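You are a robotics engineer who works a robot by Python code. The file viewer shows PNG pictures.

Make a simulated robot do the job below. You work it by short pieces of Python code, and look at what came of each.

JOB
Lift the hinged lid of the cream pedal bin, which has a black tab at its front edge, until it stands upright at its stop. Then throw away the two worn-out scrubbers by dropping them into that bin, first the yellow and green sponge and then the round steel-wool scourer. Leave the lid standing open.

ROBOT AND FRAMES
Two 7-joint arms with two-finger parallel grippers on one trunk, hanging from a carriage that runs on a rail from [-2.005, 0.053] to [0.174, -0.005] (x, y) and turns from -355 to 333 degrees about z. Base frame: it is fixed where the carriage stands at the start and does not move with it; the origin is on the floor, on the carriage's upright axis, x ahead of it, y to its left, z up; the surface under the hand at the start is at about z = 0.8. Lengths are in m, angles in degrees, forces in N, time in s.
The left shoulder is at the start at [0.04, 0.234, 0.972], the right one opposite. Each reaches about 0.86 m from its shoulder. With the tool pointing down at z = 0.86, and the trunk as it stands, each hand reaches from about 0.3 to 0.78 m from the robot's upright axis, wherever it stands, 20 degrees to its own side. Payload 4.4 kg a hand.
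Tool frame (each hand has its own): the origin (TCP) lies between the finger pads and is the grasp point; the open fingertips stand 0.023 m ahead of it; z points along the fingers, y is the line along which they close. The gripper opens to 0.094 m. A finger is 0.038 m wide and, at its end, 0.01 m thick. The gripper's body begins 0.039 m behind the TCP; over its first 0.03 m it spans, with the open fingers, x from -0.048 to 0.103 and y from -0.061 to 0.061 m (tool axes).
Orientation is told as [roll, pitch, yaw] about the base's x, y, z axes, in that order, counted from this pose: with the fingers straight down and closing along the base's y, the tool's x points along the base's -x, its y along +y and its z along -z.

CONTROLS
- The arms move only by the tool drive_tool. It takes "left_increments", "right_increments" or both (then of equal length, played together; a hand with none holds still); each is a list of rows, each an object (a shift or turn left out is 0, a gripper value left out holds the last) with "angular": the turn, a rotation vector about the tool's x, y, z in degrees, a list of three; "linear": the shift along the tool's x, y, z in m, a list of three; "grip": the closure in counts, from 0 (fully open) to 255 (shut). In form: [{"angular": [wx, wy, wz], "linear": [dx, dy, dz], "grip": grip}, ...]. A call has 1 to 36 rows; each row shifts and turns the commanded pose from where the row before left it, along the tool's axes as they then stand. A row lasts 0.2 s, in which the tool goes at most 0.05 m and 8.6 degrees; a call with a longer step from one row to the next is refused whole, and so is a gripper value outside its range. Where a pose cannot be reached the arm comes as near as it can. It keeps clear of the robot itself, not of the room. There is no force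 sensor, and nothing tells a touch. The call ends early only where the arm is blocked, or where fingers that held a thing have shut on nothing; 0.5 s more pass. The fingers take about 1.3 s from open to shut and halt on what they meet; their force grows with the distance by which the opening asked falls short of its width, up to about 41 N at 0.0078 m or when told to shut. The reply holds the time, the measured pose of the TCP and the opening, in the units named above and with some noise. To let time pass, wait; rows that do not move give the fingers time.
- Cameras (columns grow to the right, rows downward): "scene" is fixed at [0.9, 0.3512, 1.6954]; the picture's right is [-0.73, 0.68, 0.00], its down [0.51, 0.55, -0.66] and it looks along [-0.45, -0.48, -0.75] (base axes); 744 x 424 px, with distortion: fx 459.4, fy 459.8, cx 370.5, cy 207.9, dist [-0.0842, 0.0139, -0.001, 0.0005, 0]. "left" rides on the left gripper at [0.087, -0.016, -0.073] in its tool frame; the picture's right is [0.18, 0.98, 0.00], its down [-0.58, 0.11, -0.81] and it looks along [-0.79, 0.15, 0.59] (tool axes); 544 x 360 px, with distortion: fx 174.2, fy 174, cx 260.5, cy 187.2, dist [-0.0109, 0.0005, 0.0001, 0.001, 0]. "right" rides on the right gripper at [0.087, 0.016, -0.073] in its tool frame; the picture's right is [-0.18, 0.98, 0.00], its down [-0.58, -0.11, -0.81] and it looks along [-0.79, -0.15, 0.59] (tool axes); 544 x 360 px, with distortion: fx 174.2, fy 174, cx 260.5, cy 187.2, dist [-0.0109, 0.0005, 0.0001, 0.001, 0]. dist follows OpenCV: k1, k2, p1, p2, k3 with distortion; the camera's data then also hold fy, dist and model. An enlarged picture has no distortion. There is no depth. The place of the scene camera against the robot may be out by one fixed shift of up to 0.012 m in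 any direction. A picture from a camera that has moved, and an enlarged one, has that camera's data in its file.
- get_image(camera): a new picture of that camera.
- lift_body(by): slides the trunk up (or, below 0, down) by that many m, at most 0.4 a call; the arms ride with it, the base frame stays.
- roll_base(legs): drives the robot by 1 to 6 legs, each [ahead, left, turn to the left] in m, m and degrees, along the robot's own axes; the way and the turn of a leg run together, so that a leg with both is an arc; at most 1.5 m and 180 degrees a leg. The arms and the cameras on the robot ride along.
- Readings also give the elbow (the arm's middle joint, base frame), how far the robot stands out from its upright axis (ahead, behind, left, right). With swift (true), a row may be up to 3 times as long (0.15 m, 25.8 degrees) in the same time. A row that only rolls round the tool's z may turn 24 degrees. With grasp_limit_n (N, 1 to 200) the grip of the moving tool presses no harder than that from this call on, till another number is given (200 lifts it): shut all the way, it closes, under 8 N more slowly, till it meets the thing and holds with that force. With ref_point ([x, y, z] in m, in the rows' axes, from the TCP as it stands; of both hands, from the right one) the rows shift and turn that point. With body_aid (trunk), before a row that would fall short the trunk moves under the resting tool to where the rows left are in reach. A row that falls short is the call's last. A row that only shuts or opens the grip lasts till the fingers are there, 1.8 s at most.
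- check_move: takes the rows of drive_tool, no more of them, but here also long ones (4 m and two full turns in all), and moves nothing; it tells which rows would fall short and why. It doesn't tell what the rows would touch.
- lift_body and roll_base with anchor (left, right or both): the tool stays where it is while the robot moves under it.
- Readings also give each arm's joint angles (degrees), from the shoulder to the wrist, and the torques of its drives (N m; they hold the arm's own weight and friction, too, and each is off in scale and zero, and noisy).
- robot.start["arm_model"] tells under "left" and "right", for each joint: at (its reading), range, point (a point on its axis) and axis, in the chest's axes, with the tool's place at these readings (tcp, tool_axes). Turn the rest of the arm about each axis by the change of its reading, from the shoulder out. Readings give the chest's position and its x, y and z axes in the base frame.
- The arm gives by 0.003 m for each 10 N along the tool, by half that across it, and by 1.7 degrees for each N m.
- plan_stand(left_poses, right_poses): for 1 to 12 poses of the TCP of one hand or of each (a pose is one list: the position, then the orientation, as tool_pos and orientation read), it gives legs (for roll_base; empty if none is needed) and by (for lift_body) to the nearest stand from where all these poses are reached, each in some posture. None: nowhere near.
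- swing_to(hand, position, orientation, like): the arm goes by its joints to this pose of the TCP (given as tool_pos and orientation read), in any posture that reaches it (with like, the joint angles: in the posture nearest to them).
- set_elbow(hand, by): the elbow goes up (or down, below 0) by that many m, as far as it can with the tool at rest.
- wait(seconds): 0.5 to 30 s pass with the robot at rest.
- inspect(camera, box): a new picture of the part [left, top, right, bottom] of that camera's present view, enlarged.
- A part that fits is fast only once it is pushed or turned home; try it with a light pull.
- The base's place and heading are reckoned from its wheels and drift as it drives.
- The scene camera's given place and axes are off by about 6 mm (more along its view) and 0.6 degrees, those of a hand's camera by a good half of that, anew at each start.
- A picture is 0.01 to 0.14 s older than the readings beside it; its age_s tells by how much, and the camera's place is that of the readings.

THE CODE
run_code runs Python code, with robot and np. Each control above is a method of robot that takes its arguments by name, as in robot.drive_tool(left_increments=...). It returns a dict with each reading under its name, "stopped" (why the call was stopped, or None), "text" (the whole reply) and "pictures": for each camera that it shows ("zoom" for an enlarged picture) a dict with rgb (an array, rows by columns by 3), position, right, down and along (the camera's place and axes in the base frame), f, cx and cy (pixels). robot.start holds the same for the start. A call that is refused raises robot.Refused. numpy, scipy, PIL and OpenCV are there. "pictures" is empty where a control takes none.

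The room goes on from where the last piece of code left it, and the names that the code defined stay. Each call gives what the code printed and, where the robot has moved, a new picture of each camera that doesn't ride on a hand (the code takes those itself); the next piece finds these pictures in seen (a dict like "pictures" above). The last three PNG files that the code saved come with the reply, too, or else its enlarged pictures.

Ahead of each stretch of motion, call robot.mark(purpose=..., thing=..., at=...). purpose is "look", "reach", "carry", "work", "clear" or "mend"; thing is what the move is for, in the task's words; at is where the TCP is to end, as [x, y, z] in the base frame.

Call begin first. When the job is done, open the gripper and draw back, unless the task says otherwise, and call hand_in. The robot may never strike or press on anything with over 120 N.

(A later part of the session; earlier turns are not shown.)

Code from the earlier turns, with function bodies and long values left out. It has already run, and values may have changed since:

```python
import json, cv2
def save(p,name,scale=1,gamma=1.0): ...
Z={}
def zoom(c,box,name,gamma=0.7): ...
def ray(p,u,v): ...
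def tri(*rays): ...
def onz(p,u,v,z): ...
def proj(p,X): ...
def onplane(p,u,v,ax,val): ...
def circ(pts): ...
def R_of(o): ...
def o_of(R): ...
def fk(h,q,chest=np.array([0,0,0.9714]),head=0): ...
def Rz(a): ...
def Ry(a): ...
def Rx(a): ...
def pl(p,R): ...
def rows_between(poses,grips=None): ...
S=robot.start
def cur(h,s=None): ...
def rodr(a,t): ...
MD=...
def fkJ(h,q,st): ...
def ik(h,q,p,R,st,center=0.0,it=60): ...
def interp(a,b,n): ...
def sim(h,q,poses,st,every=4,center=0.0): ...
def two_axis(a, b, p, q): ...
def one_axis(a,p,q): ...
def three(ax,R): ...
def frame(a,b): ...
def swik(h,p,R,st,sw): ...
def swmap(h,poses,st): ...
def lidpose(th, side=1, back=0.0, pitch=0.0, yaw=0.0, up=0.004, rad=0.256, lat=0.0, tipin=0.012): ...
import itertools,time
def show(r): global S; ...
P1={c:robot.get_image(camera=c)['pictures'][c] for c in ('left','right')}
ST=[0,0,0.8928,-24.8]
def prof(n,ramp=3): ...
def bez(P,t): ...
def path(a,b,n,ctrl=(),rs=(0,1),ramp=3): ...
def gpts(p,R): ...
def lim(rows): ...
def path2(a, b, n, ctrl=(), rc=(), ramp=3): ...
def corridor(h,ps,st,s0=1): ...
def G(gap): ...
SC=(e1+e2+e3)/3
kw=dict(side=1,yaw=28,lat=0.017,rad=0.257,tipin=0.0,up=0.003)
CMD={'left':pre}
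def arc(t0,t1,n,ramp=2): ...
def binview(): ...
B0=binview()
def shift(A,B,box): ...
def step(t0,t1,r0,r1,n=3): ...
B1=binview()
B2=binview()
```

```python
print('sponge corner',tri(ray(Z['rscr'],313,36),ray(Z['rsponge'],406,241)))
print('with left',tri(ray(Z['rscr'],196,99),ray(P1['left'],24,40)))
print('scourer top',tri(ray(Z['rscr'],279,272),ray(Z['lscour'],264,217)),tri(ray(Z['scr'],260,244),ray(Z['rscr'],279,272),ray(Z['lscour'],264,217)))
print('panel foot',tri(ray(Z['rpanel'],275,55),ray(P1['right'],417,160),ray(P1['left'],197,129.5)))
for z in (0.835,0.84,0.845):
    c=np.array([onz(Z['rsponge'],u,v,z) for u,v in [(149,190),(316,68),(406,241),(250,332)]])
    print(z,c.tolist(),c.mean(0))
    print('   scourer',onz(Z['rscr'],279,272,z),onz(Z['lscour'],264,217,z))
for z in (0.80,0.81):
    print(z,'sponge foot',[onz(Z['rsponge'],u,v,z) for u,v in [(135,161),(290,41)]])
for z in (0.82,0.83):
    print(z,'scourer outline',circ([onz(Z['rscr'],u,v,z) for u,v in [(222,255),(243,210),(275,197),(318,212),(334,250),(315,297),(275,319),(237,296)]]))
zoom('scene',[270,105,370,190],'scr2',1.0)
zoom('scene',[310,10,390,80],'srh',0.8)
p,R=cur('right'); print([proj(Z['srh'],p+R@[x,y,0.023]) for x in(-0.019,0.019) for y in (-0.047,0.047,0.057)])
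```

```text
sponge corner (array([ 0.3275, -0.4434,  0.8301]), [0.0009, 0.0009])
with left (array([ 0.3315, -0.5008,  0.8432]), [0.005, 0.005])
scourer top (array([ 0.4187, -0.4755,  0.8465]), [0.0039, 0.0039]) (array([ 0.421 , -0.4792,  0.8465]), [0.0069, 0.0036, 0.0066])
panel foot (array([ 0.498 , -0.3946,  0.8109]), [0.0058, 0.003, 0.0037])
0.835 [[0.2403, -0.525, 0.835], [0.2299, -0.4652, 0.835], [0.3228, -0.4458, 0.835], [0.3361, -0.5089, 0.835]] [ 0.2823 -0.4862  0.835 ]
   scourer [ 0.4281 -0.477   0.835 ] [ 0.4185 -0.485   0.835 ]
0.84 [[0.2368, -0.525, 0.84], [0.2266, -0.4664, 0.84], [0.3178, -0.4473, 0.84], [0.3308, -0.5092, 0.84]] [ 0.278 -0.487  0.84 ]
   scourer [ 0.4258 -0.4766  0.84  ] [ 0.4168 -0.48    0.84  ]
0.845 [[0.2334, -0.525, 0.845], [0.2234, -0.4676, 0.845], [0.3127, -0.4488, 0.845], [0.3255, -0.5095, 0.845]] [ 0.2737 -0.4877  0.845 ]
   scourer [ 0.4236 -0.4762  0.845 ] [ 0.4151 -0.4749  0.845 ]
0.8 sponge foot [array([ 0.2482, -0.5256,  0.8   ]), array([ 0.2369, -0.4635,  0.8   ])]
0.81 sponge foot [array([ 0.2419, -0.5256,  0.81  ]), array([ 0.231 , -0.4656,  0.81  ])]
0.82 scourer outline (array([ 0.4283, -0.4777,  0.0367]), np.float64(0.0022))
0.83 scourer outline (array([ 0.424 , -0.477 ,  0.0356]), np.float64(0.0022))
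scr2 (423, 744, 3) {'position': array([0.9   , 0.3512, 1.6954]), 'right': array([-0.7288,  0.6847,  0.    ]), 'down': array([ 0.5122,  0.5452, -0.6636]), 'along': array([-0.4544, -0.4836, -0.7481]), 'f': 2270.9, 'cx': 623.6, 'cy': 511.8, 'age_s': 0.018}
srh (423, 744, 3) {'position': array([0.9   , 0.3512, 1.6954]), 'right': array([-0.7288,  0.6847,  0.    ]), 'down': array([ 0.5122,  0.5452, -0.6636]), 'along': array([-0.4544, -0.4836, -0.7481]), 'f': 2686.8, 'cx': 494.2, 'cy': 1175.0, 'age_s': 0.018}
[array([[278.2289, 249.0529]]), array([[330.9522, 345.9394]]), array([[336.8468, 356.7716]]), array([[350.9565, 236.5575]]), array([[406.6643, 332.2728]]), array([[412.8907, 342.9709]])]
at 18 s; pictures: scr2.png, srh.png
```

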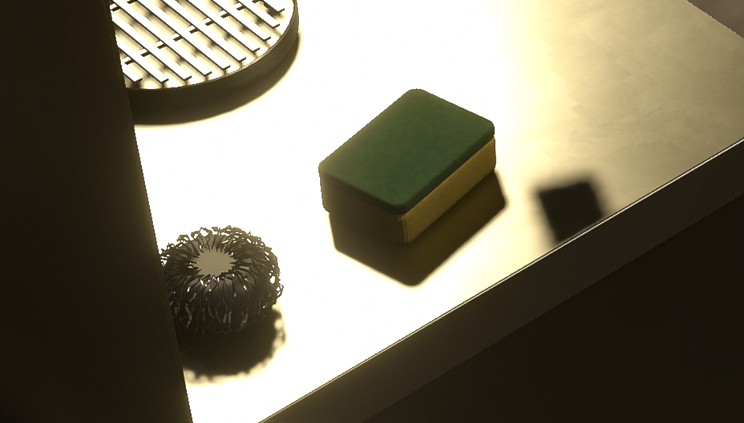

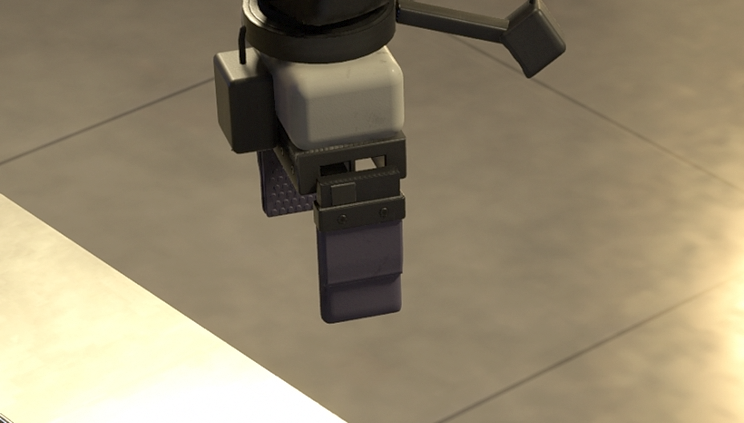

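```python
a=CMD['left']; park=(np.array([0.66,0.18,0.76]),lidpose(90,**kw)[1])
ps=path(a,park,11,(a[0]-0.12*a[1][:,2],),ramp=2)
rows=[{'grip':G(0.04)}]+rows_between([a]+ps,[None]*3+[0]*8)
chk=robot.check_move(left_increments=rows)['text'];print(chk,lim(rows[1:]))
a=cur('right'); over=(np.array([0.284,-0.484,0.895]),R_of([0,0,11]))
ps2=path(a,over,10,([0.27,-0.49,0.99],),ramp=2); rows2=rows_between([a]+ps2)
chk2=robot.check_move(right_increments=rows2)['text'];print(chk2,lim(rows2))
if chk.startswith('every') and chk2.startswith('every'):
    robot.mark(purpose='clear',thing='hinged lid of the pedal bin',at=[float(v) for v in park[0]])
    r=robot.drive_tool(left_increments=rows); print(r['stopped']); CMD['left']=park
    if not r['stopped']:
        robot.mark(purpose='reach',thing='yellow and green sponge',at=[0.284,-0.484,0.83])
        r=robot.drive_tool(right_increments=rows2); CMD['right']=over
    show(r)
    P6=robot.get_image(camera='right')['pictures']['right']; save(P6,'right.png',2,0.8)
    zoom('scene',[260,270,440,424],'sg3',0.5)
    zoom('scene',[270,85,380,190],'scr3',0.9)
```

```text
every row is in reach (np.float64(0.03437165406421456), np.float64(0.7446808510638344))
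every row is in reach (np.float64(0.027604798759484767), np.float64(4.238111416826619))
None
stopped None
time_s 24.2
left_tool_pos [0.6607, 0.1805, 0.7607]
left_orientation [-0.3, -28.0, -91.2]
left_finger_gap 0.0942
left_joint angles [93.8, 73.4, -93.0, 91.9, 112.8, -72.5, -51.3]
left_elbow [0.4044, 0.4567, 0.9013]
right_tool_pos [0.2844, -0.484, 0.8943]
right_orientation [0.1, 0.0, 10.9]
right_finger_gap 0.0941
right_joint angles [-28.1, 133.6, 32.8, 108.6, 125.5, -76.1, 1.4]
right_elbow [-0.0308, -0.5287, 1.1211]
robot x, y, heading [0.0012, 0.0003, -24.8]
chest position [-0.0001, 0.0008, 0.8921]
sg3 (423, 744, 3) {'position': array([0.9   , 0.3512, 1.6954]), 'right': array([-0.7288,  0.6847,  0.    ]), 'down': array([ 0.5122,  0.5452, -0.6636]), 'along': array([-0.4544, -0.4836, -0.7481]), 'f': 1220.3, 'cx': 428.2, 'cy': -165.3, 'age_s': 0.038}
scr3 (423, 744, 3) {'position': array([0.9   , 0.3512, 1.6954]), 'right': array([-0.7288,  0.6847,  0.    ]), 'down': array([ 0.5122,  0.5452, -0.6636]), 'along': array([-0.4544, -0.4836, -0.7481]), 'f': 1835.1, 'cx': 555.7, 'cy': 494.8, 'age_s': 0.038}
at 24 s; pictures: scene, right.png, sg3.png, scr3.png
```

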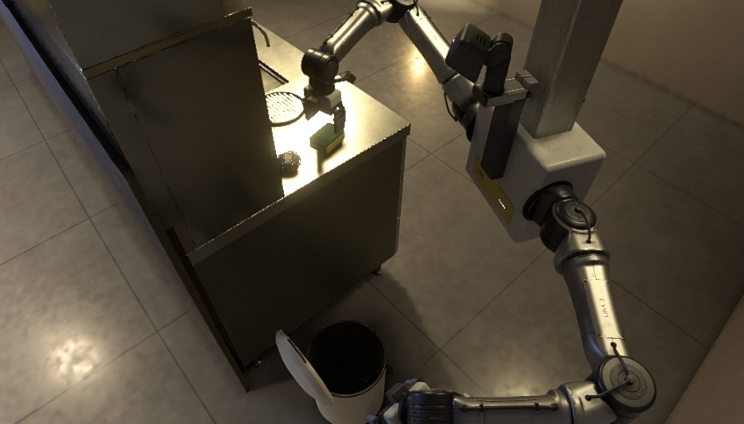

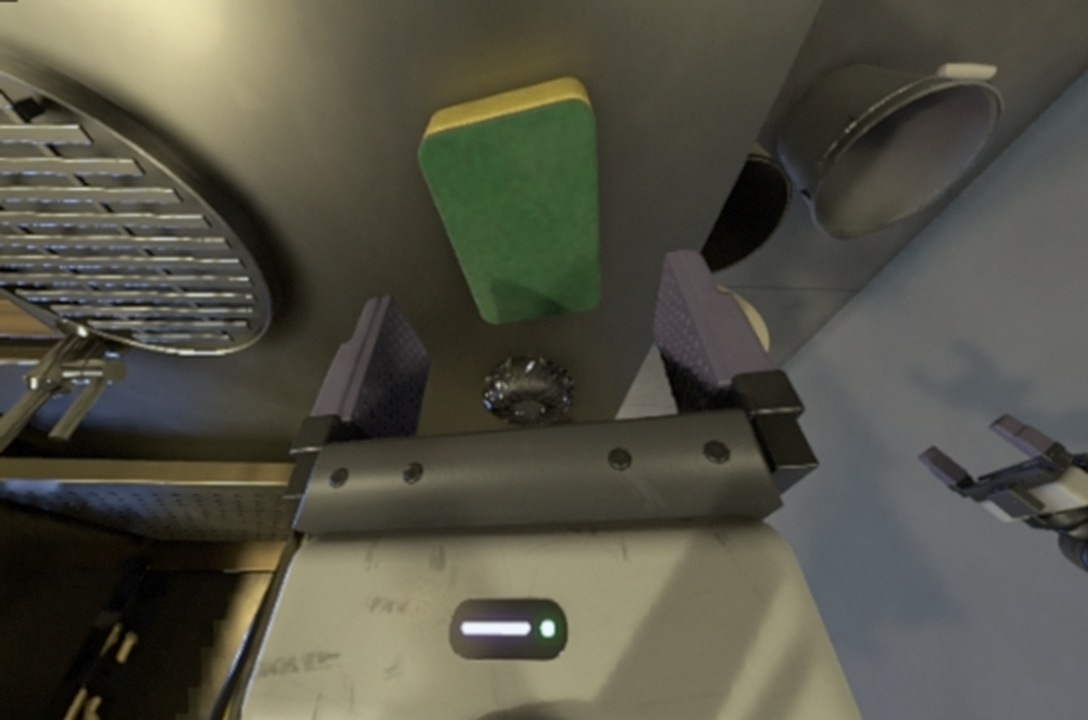

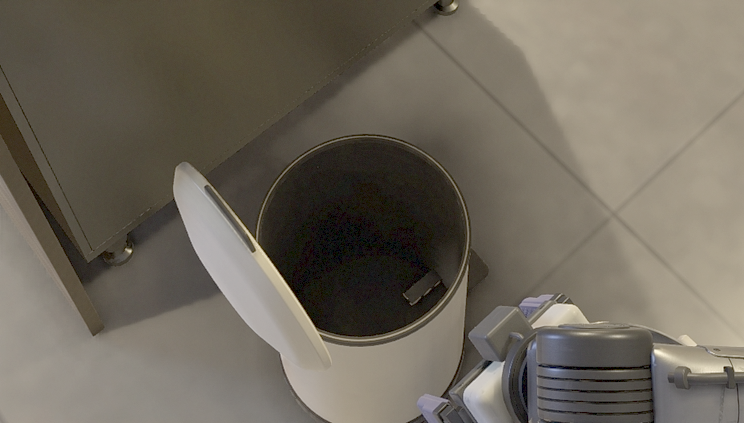

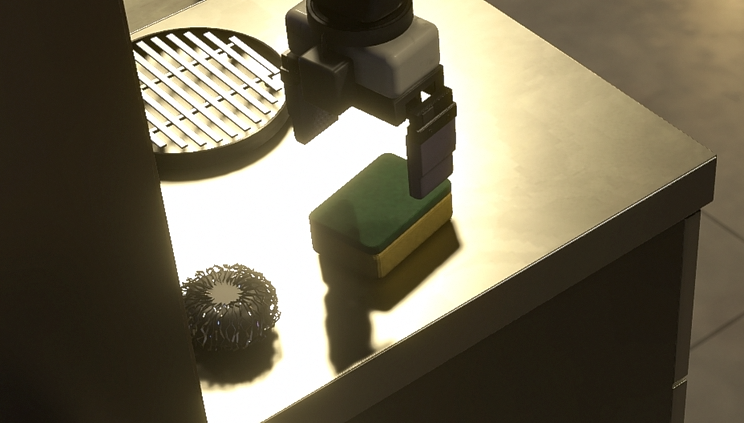

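```python
zoom('right',[195,30,315,170],'rsp2',1.0)
cn=[(412,142),(596,94),(600,307),(486,326)]
for (u,v),(u2,v2) in zip(cn,[(149,190),(316,68),(406,241),(250,332)]):
    print(tri(ray(P6,u/2-0.25,v/2-0.25),ray(Z['rsponge'],u2,v2)))
print(tri(ray(P6,299.75,153.25),ray(Z['rscr'],313,36)),tri(ray(P6,242.75,162.75),ray(Z['rscr'],196,99)))
print('scourer',tri(ray(P6,264,204.5),ray(Z['rscr'],279,272)))
c=np.array([onz(P6,u/2-.25,v/2-.25,0.834) for u,v in cn]);print(c,c.mean(0))
p,R=cur('right'); print('fingers',[2*proj(P6,p+R@[x,y,0.023]) for x in(-0.019,0.019) for y in (-0.047,0.047)])
print('rim',circ([onz(Z['sg3'],u,v,0.343)+SC for u,v in [(256,235),(275,180),(320,143),(365,134),(420,150),(460,195),(471,240),(455,290),(400,336),(350,345)]]))
gs=(np.array([0.284,-0.484,0.830]),R_of([0,0,11]))
drop=(np.array([0.545,-0.117,0.41]),R_of([0,-25,11]))
ps=path(gs,drop,24,([0.284,-0.484,1.03],[0.42,-0.20,0.98],[0.50,-0.11,0.85],[0.52,-0.117,0.6]),rs=(0.2,0.9))
rows=rows_between([gs]+ps);print(lim(rows))
print(robot.check_move(right_increments=rows_between([CMD['right'],gs]+ps))['text'])
q=sim('right',np.radians(S['right_joint angles']),[gs]+ps,ST,every=1,center=0.02)
for p in ps[8::2]: print(p[0],[swik('right',*p,ST,s)[2] for s in (60,75,90)])
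```

```text
rsp2 (358, 544, 3) {'position': array([ 0.1968, -0.484 ,  0.9683]), 'right': array([-0.0064,  1.    ,  0.0042]), 'down': array([0.5929, 0.0005, 0.8053]), 'along': array([ 0.8053,  0.0077, -0.5928]), 'f': 440.0, 'cx': 286.5, 'cy': 401.9, 'age_s': 0.028}
(array([ 0.2503, -0.5247,  0.82  ]), [0.0004, 0.0004])
(array([ 0.2326, -0.4619,  0.8307]), [0.0023, 0.0023])
(array([ 0.2722, -0.4598,  0.8857]), [0.0015, 0.0015])
(array([ 0.3696, -0.5066,  0.8014]), [0.0015, 0.0015])
(array([ 0.3272, -0.4413,  0.8269]), [0.0013, 0.0013]) (array([ 0.339 , -0.5034,  0.8294]), [0.0008, 0.0008])
scourer (array([ 0.4304, -0.4769,  0.8298]), [0.0005, 0.0005])
[[ 0.245  -0.5206  0.834 ]
 [ 0.2315 -0.4601  0.834 ]
 [ 0.3202 -0.4422  0.834 ]
 [ 0.3342 -0.5019  0.834 ]] [ 0.2827 -0.4812  0.834 ]
fingers [array([[419.7332, 351.3774]]), array([[645.6096, 322.6096]]), array([[374.4758, 281.6321]]), array([[657.9764, 235.6832]])]
rim (array([ 0.5576, -0.1145,  0.1241]), np.float64(0.0023))
(np.float64(0.041655198007723014), np.float64(1.666666666666679))
right hand would fall short: row 10, 11, 12, 13, 14, 15, 16, 17, 18, 19, 20, 21, 22, 23, 24, 25 (row 10: joint 1, 2 at its end (1 is at the shoulder); short by 0.044 m and 2.0 degrees; another posture of the arm reaches the last pose; with body_aid the robot looks for a place from which the rows are in reach)
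0 [ 0.284 -0.484  0.83 ] err 0.000 [-34. 132.  31. 113. 119. -69.   5.] elb [-0.0205 -0.5433  1.0954]
1 [ 0.2842 -0.4836  0.8419] err 0.000 [-34. 131.  33. 112. 119. -71.   5.] elb [-0.024  -0.5441  1.0948]
2 [ 0.286  -0.48    0.8653] err 0.000 [-33. 131.  36. 111. 121. -74.   5.] elb [-0.027  -0.5416  1.0993]
3 [ 0.2926 -0.4665  0.8975] err 0.000 [-32. 133.  39. 109. 124. -78.   6.] elb [-0.0234 -0.534   1.1096]
4 [ 0.3061 -0.4396  0.9258] err 0.000 [-32. 136.  44. 107. 127. -81.   8.] elb [-0.0083 -0.5223  1.1222]
5 [ 0.3238 -0.4056  0.9417] err 0.000 [-34. 140.  49. 106. 129. -82.  12.] elb [ 0.0151 -0.5098  1.131 ]
6 [ 0.3433 -0.3692  0.9466] err 0.000 [-37. 144.  54. 105. 129. -81.  17.] elb [ 0.0419 -0.4986  1.1337]
7 [ 0.3634 -0.3329  0.9429] err 0.000 [-43. 146.  62. 104. 126. -81.  23.] elb [ 0.0724 -0.4946  1.1229]
8 [ 0.3834 -0.2981  0.932 ] err 0.000 [-61. 147.  85. 104. 114. -92.  35.] elb [ 0.1273 -0.5128  1.0514]
9 [ 0.4029 -0.2656  0.915 ] err 0.025 [-66. 147.  89. 107. 109. -89.  39.] elb [ 0.1382 -0.5178  1.0272]
10 [ 0.4215 -0.2359  0.8925] err 0.050 [-66. 147.  86. 110. 107. -82.  41.] elb [ 0.1388 -0.5181  1.0256]
11 [ 0.439  -0.2096  0.8654] err 0.073 [-66. 147.  82. 113. 104. -75.  43.] elb [ 0.1394 -0.5185  1.0237]
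12 [ 0.455  -0.187   0.8343] err 0.096 [-66. 147.  78. 115. 101. -68.  45.] elb [ 0.1399 -0.5191  1.0217]
13 [ 0.4694 -0.1682  0.8   ] err 0.117 [-66. 147.  74. 117.  97. -61.  46.] elb [ 0.1403 -0.5198  1.0195]
14 [ 0.4821 -0.1531  0.7634] err 0.139 [-66. 147.  70. 118.  93. -55.  48.] elb [ 0.1405 -0.5206  1.0173]
15 [ 0.4932 -0.1412  0.7251] err 0.160 [-66. 147.  65. 120.  88. -49.  51.] elb [ 0.1406 -0.5215  1.015 ]
16 [ 0.5029 -0.1324  0.6855] err 0.182 [-66. 147.  61. 121.  84. -44.  53.] elb [ 0.1405 -0.5224  1.0129]
17 [ 0.5112 -0.126   0.6452] err 0.204 [-66. 147.  57. 121.  79. -39.  56.] elb [ 0.1403 -0.5234  1.0108]
18 [ 0.5185 -0.1217  0.6044] err 0.226 [-66. 147.  53. 122.  73. -35.  59.] elb [ 0.14   -0.5244  1.0089]
19 [ 0.5249 -0.119   0.5634] err 0.251 [-66. 147.  49. 120.  73. -30.  57.] elb [ 0.1395 -0.5254  1.0071]
20 [ 0.5307 -0.1176  0.5222] err 0.276 [-66. 147.  46. 120.  67. -26.  62.] elb [ 0.139  -0.5263  1.0056]
21 [ 0.536  -0.117   0.4808] err 0.302 [-66. 147.  43. 120.  62. -23.  65.] elb [ 0.1385 -0.5272  1.0042]
22 [ 0.5405 -0.117   0.4454] err 0.327 [-66. 147.  40. 120.  60. -21.  66.] elb [ 0.138  -0.5279  1.0032]
23 [ 0.5435 -0.117   0.4218] err 0.344 [-66. 147.  38. 120.  57. -20.  68.] elb [ 0.1377 -0.5283  1.0027]
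24 [ 0.545 -0.117  0.41 ] err 0.352 [-66. 147.  38. 120.  57. -20.  68.] elb [ 0.1375 -0.5285  1.0023]
[ 0.4029 -0.2656  0.915 ] [array([ 0.1288, -0.4654,  1.1146]), array([ 0.1494, -0.4925,  1.0583]), array([ 0.1732, -0.5032,  0.9978])]
[ 0.439  -0.2096  0.8654] [array([ 0.1829, -0.4371,  1.0881]), array([ 0.1998, -0.4614,  1.0304]), array([ 0.2173, -0.4693,  0.9684])]
[ 0.4694 -0.1682  0.8   ] [array([ 0.2275, -0.4098,  1.0507]), array([ 0.2378, -0.4331,  0.9924]), array([ 0.2468, -0.4405,  0.93  ])]
[ 0.4932 -0.1412  0.7251] [array([ 0.261 , -0.3861,  1.0042]), array([ 0.2633, -0.4096,  0.9473]), array([ 0.2632, -0.4178,  0.8862])]
[ 0.5112 -0.126   0.6452] [array([ 0.2835, -0.3657,  0.9508]), array([ 0.2781, -0.3895,  0.8974]), array([ 0.2693, -0.3989,  0.84  ])]
[ 0.5249 -0.119   0.5634] [array([ 0.2953, -0.346 ,  0.8921]), array([ 0.2835, -0.3694,  0.8445]), array([ 0.2679, -0.3795,  0.7933])]
[ 0.536  -0.117   0.4808] [array([ 0.2967, -0.3218,  0.8289]), array([ 0.2811, -0.3431,  0.7897]), array([ 0.2619, -0.353 ,  0.7477])]
[ 0.5435 -0.117   0.4218] [array([ 0.2907, -0.2955,  0.7811]), array([ 0.2754, -0.3134,  0.7501]), array([ 0.257, -0.322,  0.717])]
at 24 s; pictures: scene, rsp2.png
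```

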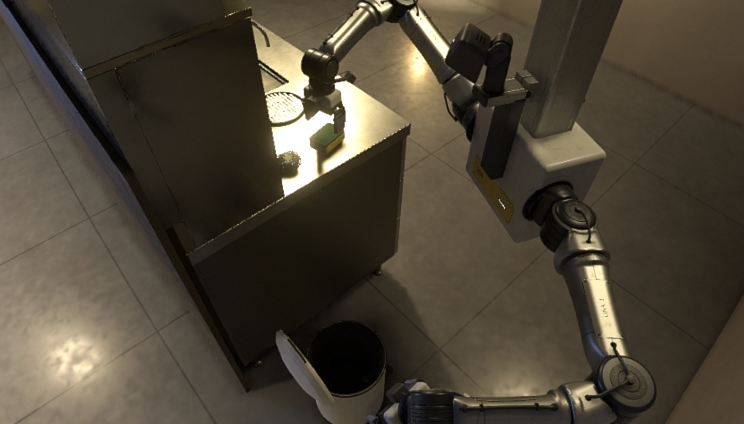

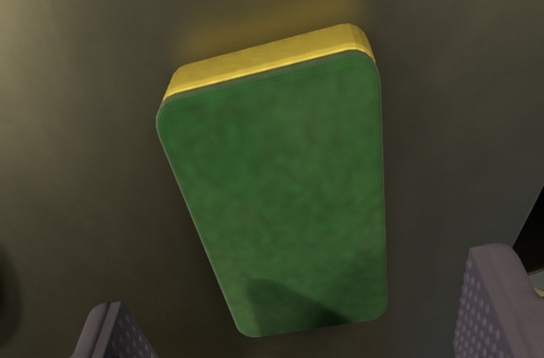

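```python
def swall(h,p,R,st,sw):
    m=MD[h]; C=Rz(st[3]); p=C.T@(p-np.array(st[:3])); R=C.T@R
    Sx,E0,W0=m['pt'][1],m['pt'][3],m['pt'][5]; Rt=R@m['T'].T; W=p+Rt@(W0-m['tcp'])
    l1,l2=np.linalg.norm(E0-Sx),np.linalg.norm(W0-E0); d=np.linalg.norm(W-Sx)
    if d>=l1+l2: return []
    b=lambda d:np.arccos((d*d-l1*l1-l2*l2)/(2*l1*l2))
    t4=b(d)-b(np.linalg.norm(W0-Sx)); R4=rodr(m['ax'][3],t4); W1=E0+R4@(W0-E0)
    u=(W-Sx)/d; F=frame(u,np.array([0,0,1.])); sg=-1 if h=='left' else 1
    e=np.cos(np.radians(sw))*F[:,1]+sg*np.sin(np.radians(sw))*F[:,2]
    R3=frame(u,e)@frame(W1-Sx,E0-Sx).T; out=[]; mid=m['rg'].mean(1)
    for a in three(m['ax'][:3],R3):
        for c in three(m['ax'][4:],(R3@R4).T@Rt):
            q=m['at']+np.r_[a,t4,c]; q=(q-mid+np.pi)%(2*np.pi)-np.pi+mid
            mg=np.degrees(np.minimum(q-m['rg'][:,0],m['rg'][:,1]-q).min())
            if mg>0: out.append((q,mg))
    return out
for name,ps_ in [('over',over),('drop',drop),('mid',(np.array([0.40,-0.2,0.95]),R_of([0,-10,11]))),('scourer',(np.array([0.428,-0.477,0.83]),R_of([0,-12,0])))]:
    print(name)
    for sw in (45,60,75,90,105):
        print('  ',sw,[(np.degrees(q).round().astype(int).tolist(),int(m)) for q,m in swall('right',*ps_,ST,sw)])
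def jl(q0,q1,st,n=15):
    F=[fkJ('right',q0+(q1-q0)*t,st) for t in np.linspace(0,1,n)]
    X=np.array([f[0] for f in F]); d=X[-1]-X[0]; t=np.clip((X-X[0])@d/(d@d+1e-9),0,1)
    dev=np.linalg.norm(X-X[0]-t[:,None]*d,axis=1).max(); sink=min(X[0,2],X[-1,2])-X[:,2].min()
    return dev,sink,X,F
res=[]
for z0,p0 in itertools.product((0.92,1.0),(0,-30,-60)):
    A=[q for q,m in swall('right',np.array([0.27,-0.484,z0]),R_of([0,p0,11]),ST,68) if q[1]>1.57 and q[5]<0]
    if not A: continue
    for pe,pt,sw in itertools.product(([0.40,-0.2,0.95],[0.3,-0.3,0.95],[0.47,-0.15,0.8],[0.52,-0.12,0.6]),(-10,-40),(60,75,90,105)):
        for q,m in swall('right',np.array(pe),R_of([0,pt,11]),ST,sw):
            if q[1]<1.57:
                dev,sink,X,F=jl(A[0],q,ST); res.append((round(dev,3),round(sink,3),round(X[:,2].min(),3),z0,p0,pe,pt,sw,np.degrees(q).round().tolist(),X[7]))
for r_ in sorted(res,key=lambda r:r[0])[:14]: print(r_)
```

```text
over
   45 [([-22, 142, 20, 109, 134, -67, -6], 4)]
   60 [([151, 48, -145, 109, 124, -77, 3], 2), ([-29, 132, 35, 109, 124, -77, 3], 14)]
   75 [([138, 56, -125, 109, 116, -88, 9], 22), ([138, 56, -125, 109, -64, 88, -171], 0), ([-42, 124, 55, 109, 116, -88, 9], 22), ([-42, 124, 55, 109, -64, 88, -171], 0)]
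   90 [([118, 60, -98, 109, 108, -100, 14], 14), ([118, 60, -98, 109, -72, 100, -166], 5), ([-62, 120, 82, 109, 108, -100, 14], 3), ([-62, 120, 82, 109, -72, 100, -166], 3)]
   105 [([95, 59, -69, 109, 102, -113, 17], 2), ([95, 59, -69, 109, -78, 113, -163], 2)]
drop
   45 [([78, -16, -145, 58, 77, -23, 64], 1), ([78, -16, -145, 58, -103, 23, -116], 1)]
   60 [([74, -11, -133, 58, 68, -31, 59], 12), ([74, -11, -133, 58, -112, 31, -121], 12)]
   75 [([68, -7, -120, 58, 60, -38, 53], 16), ([68, -7, -120, 58, -120, 38, -127], 16)]
   90 [([62, -4, -108, 58, 52, -44, 47], 18), ([62, -4, -108, 58, -128, 44, -133], 18)]
   105 [([56, -3, -95, 58, 44, -50, 40], 20), ([56, -3, -95, 58, -136, 50, -140], 20)]
mid
   45 [([143, 16, -120, 103, 133, -65, 32], 27), ([143, 16, -120, 103, -47, 65, -148], 23)]
   60 [([132, 20, -106, 103, 122, -75, 40], 37), ([132, 20, -106, 103, -58, 75, -140], 31)]
   75 [([121, 22, -92, 103, 113, -86, 46], 28), ([121, 22, -92, 103, -67, 86, -134], 28)]
   90 [([109, 21, -77, 103, 105, -98, 50], 16), ([109, 21, -77, 103, -75, 98, -130], 16)]
   105 [([98, 17, -63, 103, 97, -110, 52], 4), ([98, 17, -63, 103, -83, 110, -128], 4)]
scourer
   45 [([135, 31, -147, 93, 128, -53, 10], 0), ([135, 31, -147, 93, -52, 53, -170], 0)]
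   60 [([127, 39, -131, 93, 114, -63, 17], 16), ([127, 39, -131, 93, -66, 63, -163], 8), ([-53, 141, 49, 93, 114, -63, 17], 5), ([-53, 141, 49, 93, -66, 63, -163], 5)]
   75 [([115, 44, -112, 93, 103, -74, 21], 34), ([115, 44, -112, 93, -77, 74, -159], 12), ([-65, 136, 68, 93, 103, -74, 21], 1), ([-65, 136, 68, 93, -77, 74, -159], 1)]
   90 [([101, 46, -91, 93, 94, -86, 22], 29), ([101, 46, -91, 93, -86, 86, -158], 14)]
   105 [([87, 45, -70, 93, 84, -97, 22], 17), ([87, 45, -70, 93, -96, 97, -158], 14)]
(np.float64(0.036), np.float64(0.018), np.float64(0.902), 0.92, -60, [0.4, -0.2, 0.95], -40, 60, [135.0, 29.0, -108.0, 121.0, 92.0, -52.0, 61.0], array([ 0.335 , -0.4129,  0.9116]))
(np.float64(0.036), np.float64(0.016), np.float64(0.904), 0.92, -60, [0.3, -0.3, 0.95], -40, 90, [119.0, 55.0, -85.0, 135.0, 92.0, -71.0, 51.0], array([ 0.2596, -0.4413,  0.9055]))
(np.float64(0.037), np.float64(0.008), np.float64(0.912), 0.92, -60, [0.3, -0.3, 0.95], -40, 60, [158.0, 46.0, -131.0, 135.0, 103.0, -42.0, 46.0], array([ 0.2887, -0.4042,  0.9209]))
(np.float64(0.037), np.float64(0.023), np.float64(0.897), 0.92, -60, [0.3, -0.3, 0.95], -40, 105, [98.0, 51.0, -61.0, 135.0, 89.0, -86.0, 51.0], array([ 0.2549, -0.4425,  0.8972]))
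(np.float64(0.038), np.float64(0.011), np.float64(0.909), 0.92, -60, [0.3, -0.3, 0.95], -40, 75, [141.0, 53.0, -110.0, 135.0, 97.0, -57.0, 49.0], array([ 0.2713, -0.4292,  0.9131]))
(np.float64(0.04), np.float64(0.027), np.float64(0.893), 0.92, -60, [0.4, -0.2, 0.95], -40, 75, [122.0, 31.0, -93.0, 121.0, 86.0, -66.0, 61.0], array([ 0.3236, -0.4311,  0.8973]))
(np.float64(0.043), np.float64(0.027), np.float64(0.893), 0.92, -60, [0.3, -0.3, 0.95], -10, 60, [147.0, 39.0, -120.0, 120.0, 127.0, -72.0, 31.0], array([ 0.2945, -0.4165,  0.8983]))
(np.float64(0.043), np.float64(0.032), np.float64(0.888), 0.92, -60, [0.3, -0.3, 0.95], -10, 90, [116.0, 44.0, -81.0, 120.0, 113.0, -95.0, 45.0], array([ 0.268 , -0.4486,  0.8878]))
(np.float64(0.044), np.float64(0.029), np.float64(0.891), 0.92, -60, [0.3, -0.3, 0.95], -10, 75, [132.0, 43.0, -102.0, 120.0, 119.0, -83.0, 39.0], array([ 0.2791, -0.4378,  0.8934]))
(np.float64(0.046), np.float64(0.039), np.float64(0.881), 0.92, -60, [0.3, -0.3, 0.95], -10, 105, [100.0, 40.0, -62.0, 120.0, 108.0, -108.0, 49.0], array([ 0.2615, -0.4512,  0.8811]))
(np.float64(0.05), np.float64(0.038), np.float64(0.882), 0.92, -60, [0.4, -0.2, 0.95], -40, 90, [108.0, 30.0, -77.0, 121.0, 81.0, -79.0, 59.0], array([ 0.3156, -0.4417,  0.883 ]))
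(np.float64(0.051), np.float64(0.01), np.float64(0.79), 0.92, -60, [0.47, -0.15, 0.8], -40, 75, [105.0, 18.0, -101.0, 114.0, -118.0, 61.0, -108.0], array([ 0.3406, -0.3803,  0.9131]))
(np.float64(0.053), np.float64(0.014), np.float64(0.786), 0.92, -60, [0.47, -0.15, 0.8], -40, 90, [93.0, 19.0, -88.0, 114.0, -122.0, 72.0, -115.0], array([ 0.3234, -0.3826,  0.9117]))
(np.float64(0.058), np.float64(0.007), np.float64(0.793), 0.92, -60, [0.47, -0.15, 0.8], -40, 60, [117.0, 15.0, -114.0, 114.0, -115.0, 49.0, -101.0], array([ 0.3599, -0.3718,  0.9127]))
at 24 s; pictures: none, as the robot has not moved
```

```python
BOX={'counter':([0.01,-3,0],[0.83,-0.385,0.80]),'shelf':([0.50,-1.2,0.8],[0.83,-0.385,1.33]),'tap':([0.22,-0.81,0.8],[0.41,-0.74,1.12]),'lid':([0.665,-0.25,0.3],[0.73,0.015,0.62]),'bin':([0.425,-0.245,0],[0.685,0.012,0.345]),'scourer':([0.39,-0.515,0.8],[0.465,-0.44,0.835]),'tray':([0.24,-0.76,0.8],[0.39,-0.61,0.82])}
def bd(X,b):
    X=np.atleast_2d(X); return np.linalg.norm(np.maximum(0,np.maximum(np.array(b[0])-X,X-np.array(b[1]))),axis=1).min()
def clear(F):
    out={}
    for k,b in BOX.items():
        arm=min(bd(np.vstack([np.linspace(f[2][1],f[2][3],8),np.linspace(f[2][3],f[2][5],8)]),b) for f in F)-0.065
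        gr=min(bd(gpts(f[0],f[1]),b) for f in F); out[k]=(round(float(arm),3),round(float(gr),3))
    return out
for z0,p0 in itertools.product((0.95,0.99),(0,-25,-45)):
  for s0 in (58,75):
    A=[q for q,m in swall('right',np.array([0.28,-0.475,z0]),R_of([0,p0,11]),ST,s0) if q[1]>1.57 and q[5]<0]
    for pe,pt,sw in [([0.40,-0.2,0.95],-25,60),([0.40,-0.2,0.95],-25,80)]:
        q=[q for q,m in swall('right',np.array(pe),R_of([0,pt,11]),ST,sw) if q[1]<1.57 and q[5]<0][0]
        dev,sink,X,F=jl(A[0],q,ST); print(z0,p0,s0,sw,'dev %.3f sink %.3f'%(dev,sink),X[7],{k:v for k,v in clear(F).items() if k in('counter','shelf','tap','scourer')})
```

```text
0.95 0 58 60 dev 0.176 sink 0.078 [ 0.2558 -0.543   0.8716] {'counter': (0.018, 0.012), 'shelf': (0.108, 0.073), 'tap': (0.067, 0.057), 'scourer': (0.146, 0.026)}
0.95 0 58 80 dev 0.180 sink 0.090 [ 0.2294 -0.5635  0.8605] {'counter': (-0.002, 0.005), 'shelf': (0.106, 0.071), 'tap': (0.068, 0.057), 'scourer': (0.144, 0.02)}
0.95 0 75 60 dev 0.171 sink 0.077 [ 0.2592 -0.5398  0.8726] {'counter': (-0.005, 0.014), 'shelf': (0.109, 0.071), 'tap': (0.069, 0.055), 'scourer': (0.146, 0.026)}
0.95 0 75 80 dev 0.181 sink 0.090 [ 0.2299 -0.5654  0.8599] {'counter': (-0.018, 0.005), 'shelf': (0.107, 0.071), 'tap': (0.069, 0.058), 'scourer': (0.146, 0.02)}
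0.95 -25 58 60 dev 0.126 sink 0.055 [ 0.2902 -0.4999  0.8953] {'counter': (0.024, 0.035), 'shelf': (0.116, 0.074), 'tap': (0.092, 0.076), 'scourer': (0.147, 0.04)}
0.95 -25 58 80 dev 0.130 sink 0.069 [ 0.2686 -0.5202  0.8807] {'counter': (0.007, 0.022), 'shelf': (0.112, 0.075), 'tap': (0.094, 0.077), 'scourer': (0.149, 0.03)}
0.95 -25 75 60 dev 0.115 sink 0.055 [ 0.3011 -0.4882  0.8975] {'counter': (0.005, 0.036), 'shelf': (0.113, 0.076), 'tap': (0.094, 0.083), 'scourer': (0.149, 0.038)}
0.95 -25 75 80 dev 0.126 sink 0.069 [ 0.2776 -0.5163  0.8808] {'counter': (-0.02, 0.023), 'shelf': (0.114, 0.078), 'tap': (0.095, 0.078), 'scourer': (0.151, 0.028)}
0.95 -45 58 60 dev 0.092 sink 0.042 [ 0.3097 -0.4665  0.9097] {'counter': (0.03, 0.034), 'shelf': (0.119, 0.079), 'tap': (0.112, 0.099), 'scourer': (0.144, 0.044)}
0.95 -45 58 80 dev 0.092 sink 0.056 [ 0.2917 -0.4844  0.894 ] {'counter': (0.008, 0.035), 'shelf': (0.117, 0.08), 'tap': (0.112, 0.095), 'scourer': (0.147, 0.032)}
0.95 -45 75 60 dev 0.076 sink 0.040 [ 0.3269 -0.4474  0.9143] {'counter': (0.008, 0.041), 'shelf': (0.118, 0.077), 'tap': (0.118, 0.101), 'scourer': (0.148, 0.042)}
0.95 -45 75 80 dev 0.082 sink 0.053 [ 0.3087 -0.4754  0.8966] {'counter': (-0.014, 0.039), 'shelf': (0.119, 0.076), 'tap': (0.117, 0.102), 'scourer': (0.15, 0.036)}
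0.99 0 58 60 dev 0.195 sink 0.066 [ 0.2473 -0.5576  0.8838] {'counter': (0.023, 0.024), 'shelf': (0.107, 0.074), 'tap': (0.059, 0.057), 'scourer': (0.154, 0.034)}
0.99 0 58 80 dev 0.203 sink 0.079 [ 0.2204 -0.5767  0.8729] {'counter': (0.001, 0.014), 'shelf': (0.105, 0.071), 'tap': (0.063, 0.047), 'scourer': (0.151, 0.026)}
0.99 0 75 60 dev 0.189 sink 0.064 [ 0.251  -0.5547  0.8863] {'counter': (0.002, 0.028), 'shelf': (0.109, 0.072), 'tap': (0.06, 0.055), 'scourer': (0.157, 0.035)}
0.99 0 75 80 dev 0.202 sink 0.078 [ 0.2212 -0.5787  0.8738] {'counter': (-0.014, 0.016), 'shelf': (0.106, 0.07), 'tap': (0.063, 0.049), 'scourer': (0.153, 0.027)}
0.99 -25 58 60 dev 0.146 sink 0.042 [ 0.2823 -0.5145  0.9084] {'counter': (0.029, 0.048), 'shelf': (0.115, 0.073), 'tap': (0.086, 0.067), 'scourer': (0.156, 0.046)}
0.99 -25 58 80 dev 0.149 sink 0.056 [ 0.26   -0.5335  0.8938] {'counter': (0.012, 0.035), 'shelf': (0.111, 0.074), 'tap': (0.084, 0.072), 'scourer': (0.156, 0.039)}
0.99 -25 75 60 dev 0.136 sink 0.038 [ 0.2936 -0.504   0.9116] {'counter': (0.01, 0.051), 'shelf': (0.113, 0.073), 'tap': (0.086, 0.071), 'scourer': (0.159, 0.049)}
0.99 -25 75 80 dev 0.145 sink 0.055 [ 0.2693 -0.5305  0.8948] {'counter': (-0.013, 0.037), 'shelf': (0.112, 0.075), 'tap': (0.087, 0.071), 'scourer': (0.159, 0.038)}
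0.99 -45 58 60 dev 0.108 sink 0.025 [ 0.3017 -0.4798  0.9246] {'counter': (0.035, 0.051), 'shelf': (0.12, 0.077), 'tap': (0.103, 0.088), 'scourer': (0.154, 0.056)}
0.99 -45 58 80 dev 0.110 sink 0.041 [ 0.283  -0.4963  0.9088] {'counter': (0.014, 0.05), 'shelf': (0.116, 0.08), 'tap': (0.105, 0.086), 'scourer': (0.155, 0.042)}
0.99 -45 75 60 dev 0.093 sink 0.022 [ 0.3195 -0.4625  0.9297] {'counter': (0.016, 0.058), 'shelf': (0.118, 0.079), 'tap': (0.109, 0.092), 'scourer': (0.158, 0.052)}
0.99 -45 75 80 dev 0.102 sink 0.038 [ 0.3003 -0.4889  0.9117] {'counter': (-0.008, 0.054), 'shelf': (0.118, 0.077), 'tap': (0.108, 0.094), 'scourer': (0.16, 0.043)}
at 24 s; pictures: none, as the robot has not moved
```

```python
gs=(np.array([0.285,-0.4815,0.830]),R_of([0,0,11.5]))
robot.mark(purpose='reach',thing='yellow and green sponge',at=[float(v) for v in gs[0]])
ps=path(CMD['right'],gs,5,ramp=2)
r=robot.drive_tool(right_increments=rows_between([CMD['right']]+ps)+[{'grip':255}],grasp_limit_n=15); show(r); CMD['right']=gs
P7=robot.get_image(camera='right')['pictures']['right']; save(P7,'right.png',2,0.8)
zoom('scene',[270,85,380,190],'scr4',0.9)
q0=np.radians(S['right_joint angles'])
for by in (0.10,0.12):
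    st=[0,0,0.892+by,-24.8]
    for pe,pt,sw in itertools.product(([0.40,-0.2,1.02],[0.42,-0.19,0.96],[0.45,-0.15,0.92]),(-30,),(50,60,80)):
        q=[q for q,m in swall('right',np.array(pe),R_of([0,pt,11]),st,sw) if q[1]<1.57 and q[5]<0][0]
        dev,sink,X,F=jl(q0,q,st); print(by,pe,sw,'dev %.3f sink %.3f'%(dev,sink),X[7],{k:v for k,v in clear(F).items() if k in('counter','shelf','tap','scourer')})
```

```text
stopped None
time_s 30.5
left_tool_pos [0.6607, 0.1804, 0.7607]
left_orientation [-0.3, -28.0, -91.2]
left_finger_gap 0.0942
left_joint angles [93.8, 73.4, -93.0, 91.9, 112.8, -72.5, -51.3]
left_elbow [0.4044, 0.4567, 0.9013]
right_tool_pos [0.2867, -0.4822, 0.8303]
right_orientation [0.2, 0.0, 11.4]
right_finger_gap 0.0466
right_joint angles [-33.5, 133.2, 30.4, 112.7, 120.0, -67.9, 4.3]
right_elbow [-0.015, -0.5377, 1.1015]
robot x, y, heading [0.0012, 0.0003, -24.8]
chest position [-0.0001, 0.0007, 0.8921]
scr4 (423, 744, 3) {'position': array([0.9   , 0.3512, 1.6954]), 'right': array([-0.7288,  0.6847,  0.    ]), 'down': array([ 0.5122,  0.5452, -0.6636]), 'along': array([-0.4544, -0.4836, -0.7481]), 'f': 1835.1, 'cx': 555.7, 'cy': 494.8, 'age_s': 0.024}
0.1 [0.4, -0.2, 1.02] 50 dev 0.143 sink 0.020 [ 0.2897 -0.5023  0.9171] {'counter': (0.099, 0.053), 'shelf': (0.114, 0.078), 'tap': (0.088, 0.072), 'scourer': (0.181, 0.063)}
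0.1 [0.4, -0.2, 1.02] 60 dev 0.148 sink 0.022 [ 0.2734 -0.5191  0.9113] {'counter': (0.095, 0.053), 'shelf': (0.119, 0.075), 'tap': (0.088, 0.072), 'scourer': (0.186, 0.068)}
0.1 [0.4, -0.2, 1.02] 80 dev 0.153 sink 0.031 [ 0.2458 -0.5413  0.9002] {'counter': (0.079, 0.047), 'shelf': (0.118, 0.077), 'tap': (0.09, 0.073), 'scourer': (0.191, 0.064)}
0.1 [0.42, -0.19, 0.96] 50 dev 0.147 sink 0.053 [ 0.298  -0.4996  0.8792] {'counter': (0.078, 0.02), 'shelf': (0.101, 0.071), 'tap': (0.087, 0.069), 'scourer': (0.139, 0.028)}
0.1 [0.42, -0.19, 0.96] 60 dev 0.152 sink 0.057 [ 0.2801 -0.5169  0.8733] {'counter': (0.074, 0.016), 'shelf': (0.103, 0.064), 'tap': (0.087, 0.069), 'scourer': (0.143, 0.02)}
0.1 [0.42, -0.19, 0.96] 80 dev 0.159 sink 0.068 [ 0.2493 -0.5406  0.8623] {'counter': (0.058, 0.01), 'shelf': (0.105, 0.067), 'tap': (0.087, 0.07), 'scourer': (0.145, 0.019)}
0.1 [0.45, -0.15, 0.92] 50 dev 0.156 sink 0.072 [ 0.3134 -0.499   0.8481] {'counter': (0.051, 0.0), 'shelf': (0.082, 0.048), 'tap': (0.078, 0.061), 'scourer': (0.099, 0.01)}
0.1 [0.45, -0.15, 0.92] 60 dev 0.161 sink 0.079 [ 0.295  -0.5163  0.8408] {'counter': (0.046, 0.0), 'shelf': (0.077, 0.057), 'tap': (0.077, 0.061), 'scourer': (0.1, 0.009)}
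0.1 [0.45, -0.15, 0.92] 80 dev 0.169 sink 0.094 [ 0.2624 -0.5414  0.8272] {'counter': (0.028, 0.0), 'shelf': (0.08, 0.051), 'tap': (0.076, 0.062), 'scourer': (0.097, 0.022)}
0.12 [0.4, -0.2, 1.02] 50 dev 0.142 sink 0.029 [ 0.2904 -0.4992  0.927 ] {'counter': (0.115, 0.065), 'shelf': (0.115, 0.08), 'tap': (0.091, 0.073), 'scourer': (0.189, 0.07)}
0.12 [0.4, -0.2, 1.02] 60 dev 0.148 sink 0.030 [ 0.2735 -0.5162  0.9211] {'counter': (0.11, 0.063), 'shelf': (0.119, 0.077), 'tap': (0.091, 0.073), 'scourer': (0.193, 0.074)}
0.12 [0.4, -0.2, 1.02] 80 dev 0.153 sink 0.041 [ 0.2448 -0.5386  0.91  ] {'counter': (0.094, 0.057), 'shelf': (0.12, 0.078), 'tap': (0.092, 0.074), 'scourer': (0.198, 0.071)}
0.12 [0.42, -0.19, 0.96] 50 dev 0.149 sink 0.063 [ 0.2981 -0.4976  0.8875] {'counter': (0.093, 0.028), 'shelf': (0.103, 0.072), 'tap': (0.089, 0.069), 'scourer': (0.145, 0.032)}
0.12 [0.42, -0.19, 0.96] 60 dev 0.154 sink 0.069 [ 0.2797 -0.5149  0.8818] {'counter': (0.088, 0.025), 'shelf': (0.104, 0.066), 'tap': (0.089, 0.069), 'scourer': (0.149, 0.026)}
0.12 [0.42, -0.19, 0.96] 80 dev 0.160 sink 0.080 [ 0.2478 -0.5391  0.8714] {'counter': (0.073, 0.018), 'shelf': (0.106, 0.069), 'tap': (0.089, 0.07), 'scourer': (0.15, 0.024)}
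0.12 [0.45, -0.15, 0.92] 50 dev 0.159 sink 0.064 [ 0.3131 -0.4971  0.8556] {'counter': (0.065, 0.0), 'shelf': (0.084, 0.05), 'tap': (0.079, 0.061), 'scourer': (0.104, 0.012)}
0.12 [0.45, -0.15, 0.92] 60 dev 0.164 sink 0.071 [ 0.2942 -0.5145  0.8487] {'counter': (0.06, 0.0), 'shelf': (0.079, 0.06), 'tap': (0.079, 0.061), 'scourer': (0.106, 0.011)}
0.12 [0.45, -0.15, 0.92] 80 dev 0.171 sink 0.087 [ 0.2605 -0.5401  0.8359] {'counter': (0.043, 0.0), 'shelf': (0.081, 0.052), 'tap': (0.078, 0.062), 'scourer': (0.102, 0.024)}
at 30 s; pictures: scene, right.png, scr4.png
```

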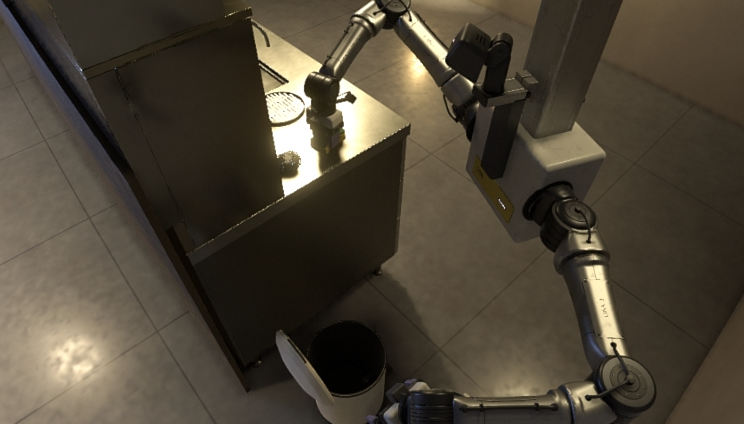

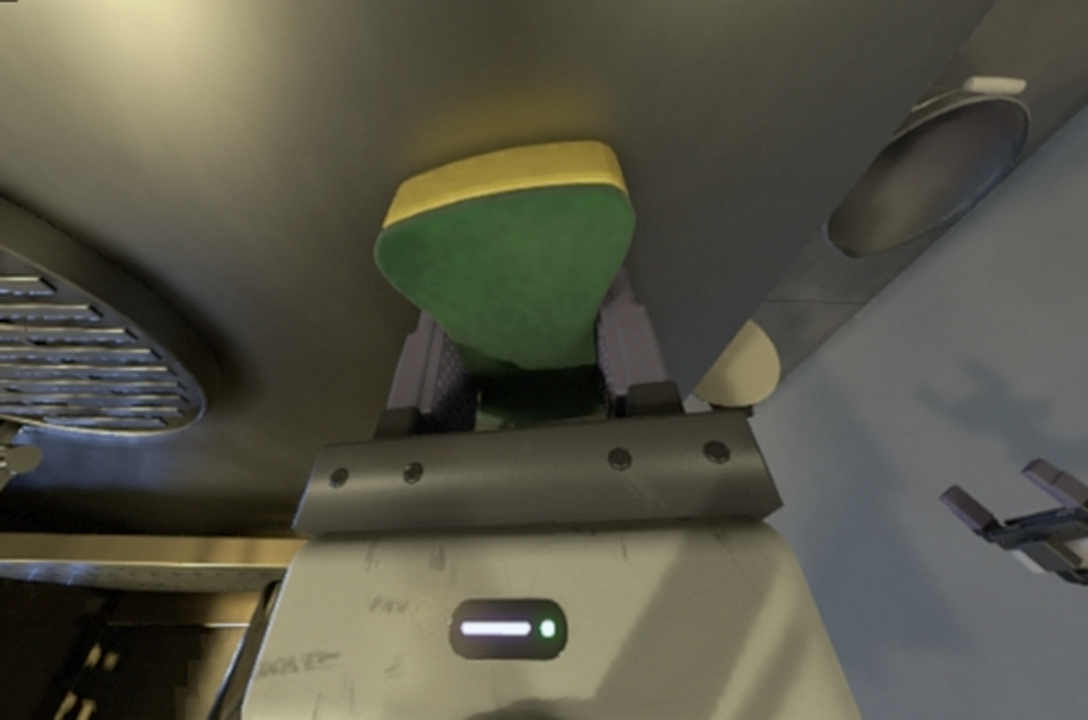

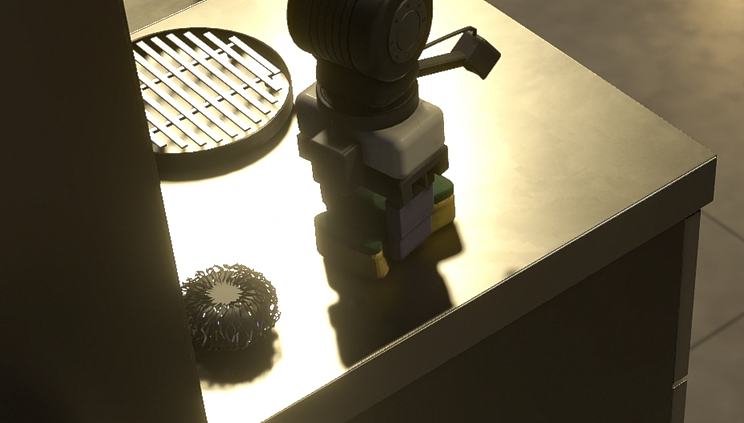

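```python
drop=(np.array([0.54,-0.117,0.425]),R_of([0,-33,11]))
robot.mark(purpose='carry',thing='yellow and green sponge',at=[float(v) for v in drop[0]])
up=(np.array([0.29,-0.455,0.915]),R_of([0,-30,11]))
ps=path(gs,up,6,([0.285,-0.4815,0.89],),rs=(0.1,1),ramp=1); rows=rows_between([gs]+ps)
chk=robot.check_move(right_increments=rows)['text']; print(chk,lim(rows))
assert chk.startswith('every')
r=robot.drive_tool(right_increments=rows); assert not r['stopped'],r['text']
r=robot.lift_body(by=0.085); show(r)
ST=[0,0,r['chest position'][2],-24.8]
mid=(np.array([0.41,-0.2,1.01]),R_of([0,-30,11]))
q=[q for q,m in swall('right',*mid,ST,60) if q[1]<1.57 and q[5]<0][0]
dev,sink,X,F=jl(np.radians(S['right_joint angles']),q,ST); cl=clear(F); print(np.degrees(q),dev,sink,cl)
if min(min(v) for v in cl.values())>0.05 and S['right_finger_gap']>0.02:
    r=robot.swing_to(hand='right',position=[float(v) for v in mid[0]],orientation=[0,-30,11],like=[float(v) for v in np.degrees(q)]); show(r); CMD['right']=mid
    P8=robot.get_image(camera='right')['pictures']['right']; save(P8,'right.png',2,0.8)
```

```text
every row is in reach (np.float64(0.01718493925622043), np.float64(6.250848074916423))
stopped None
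time_s 33.9
left_tool_pos [0.6607, 0.1812, 0.845]
left_orientation [-0.4, -28.0, -91.2]
left_finger_gap 0.0942
left_joint angles [95.6, 73.3, -95.3, 91.9, 113.4, -72.0, -51.5]
left_elbow [0.4076, 0.4573, 0.9886]
right_tool_pos [0.2907, -0.4565, 1.0002]
right_orientation [0.1, -30.1, 11.0]
right_finger_gap 0.0384
right_joint angles [-20.8, 120.9, 34.3, 121.2, 114.6, -53.9, 10.3]
right_elbow [-0.1041, -0.5542, 1.1609]
robot x, y, heading [0.0012, 0.0003, -24.8]
chest position [-0.0004, 0.0005, 0.9762]
[ 132.4216   25.3593 -108.55    115.2753  101.3433  -56.7672   53.3489] 0.10971025928187259 0.03893061742749093 {'counter': (0.077, 0.102), 'shelf': (0.12, 0.077), 'tap': (0.115, 0.102), 'lid': (0.548, 0.421), 'bin': (0.708, 0.602), 'scourer': (0.201, 0.087), 'tray': (0.164, 0.099)}
Traceback (most recent call last):
  File "code33", line 15, in <module>
    r=robot.swing_to(hand='right',position=[float(v) for v in mid[0]],orientation=[0,-30,11],like=[float(v) for v in np.degrees(q)]); show(r); CMD['right']=mid
Refused: it found no way there; nothing moved
at 34 s; pictures: scene
```

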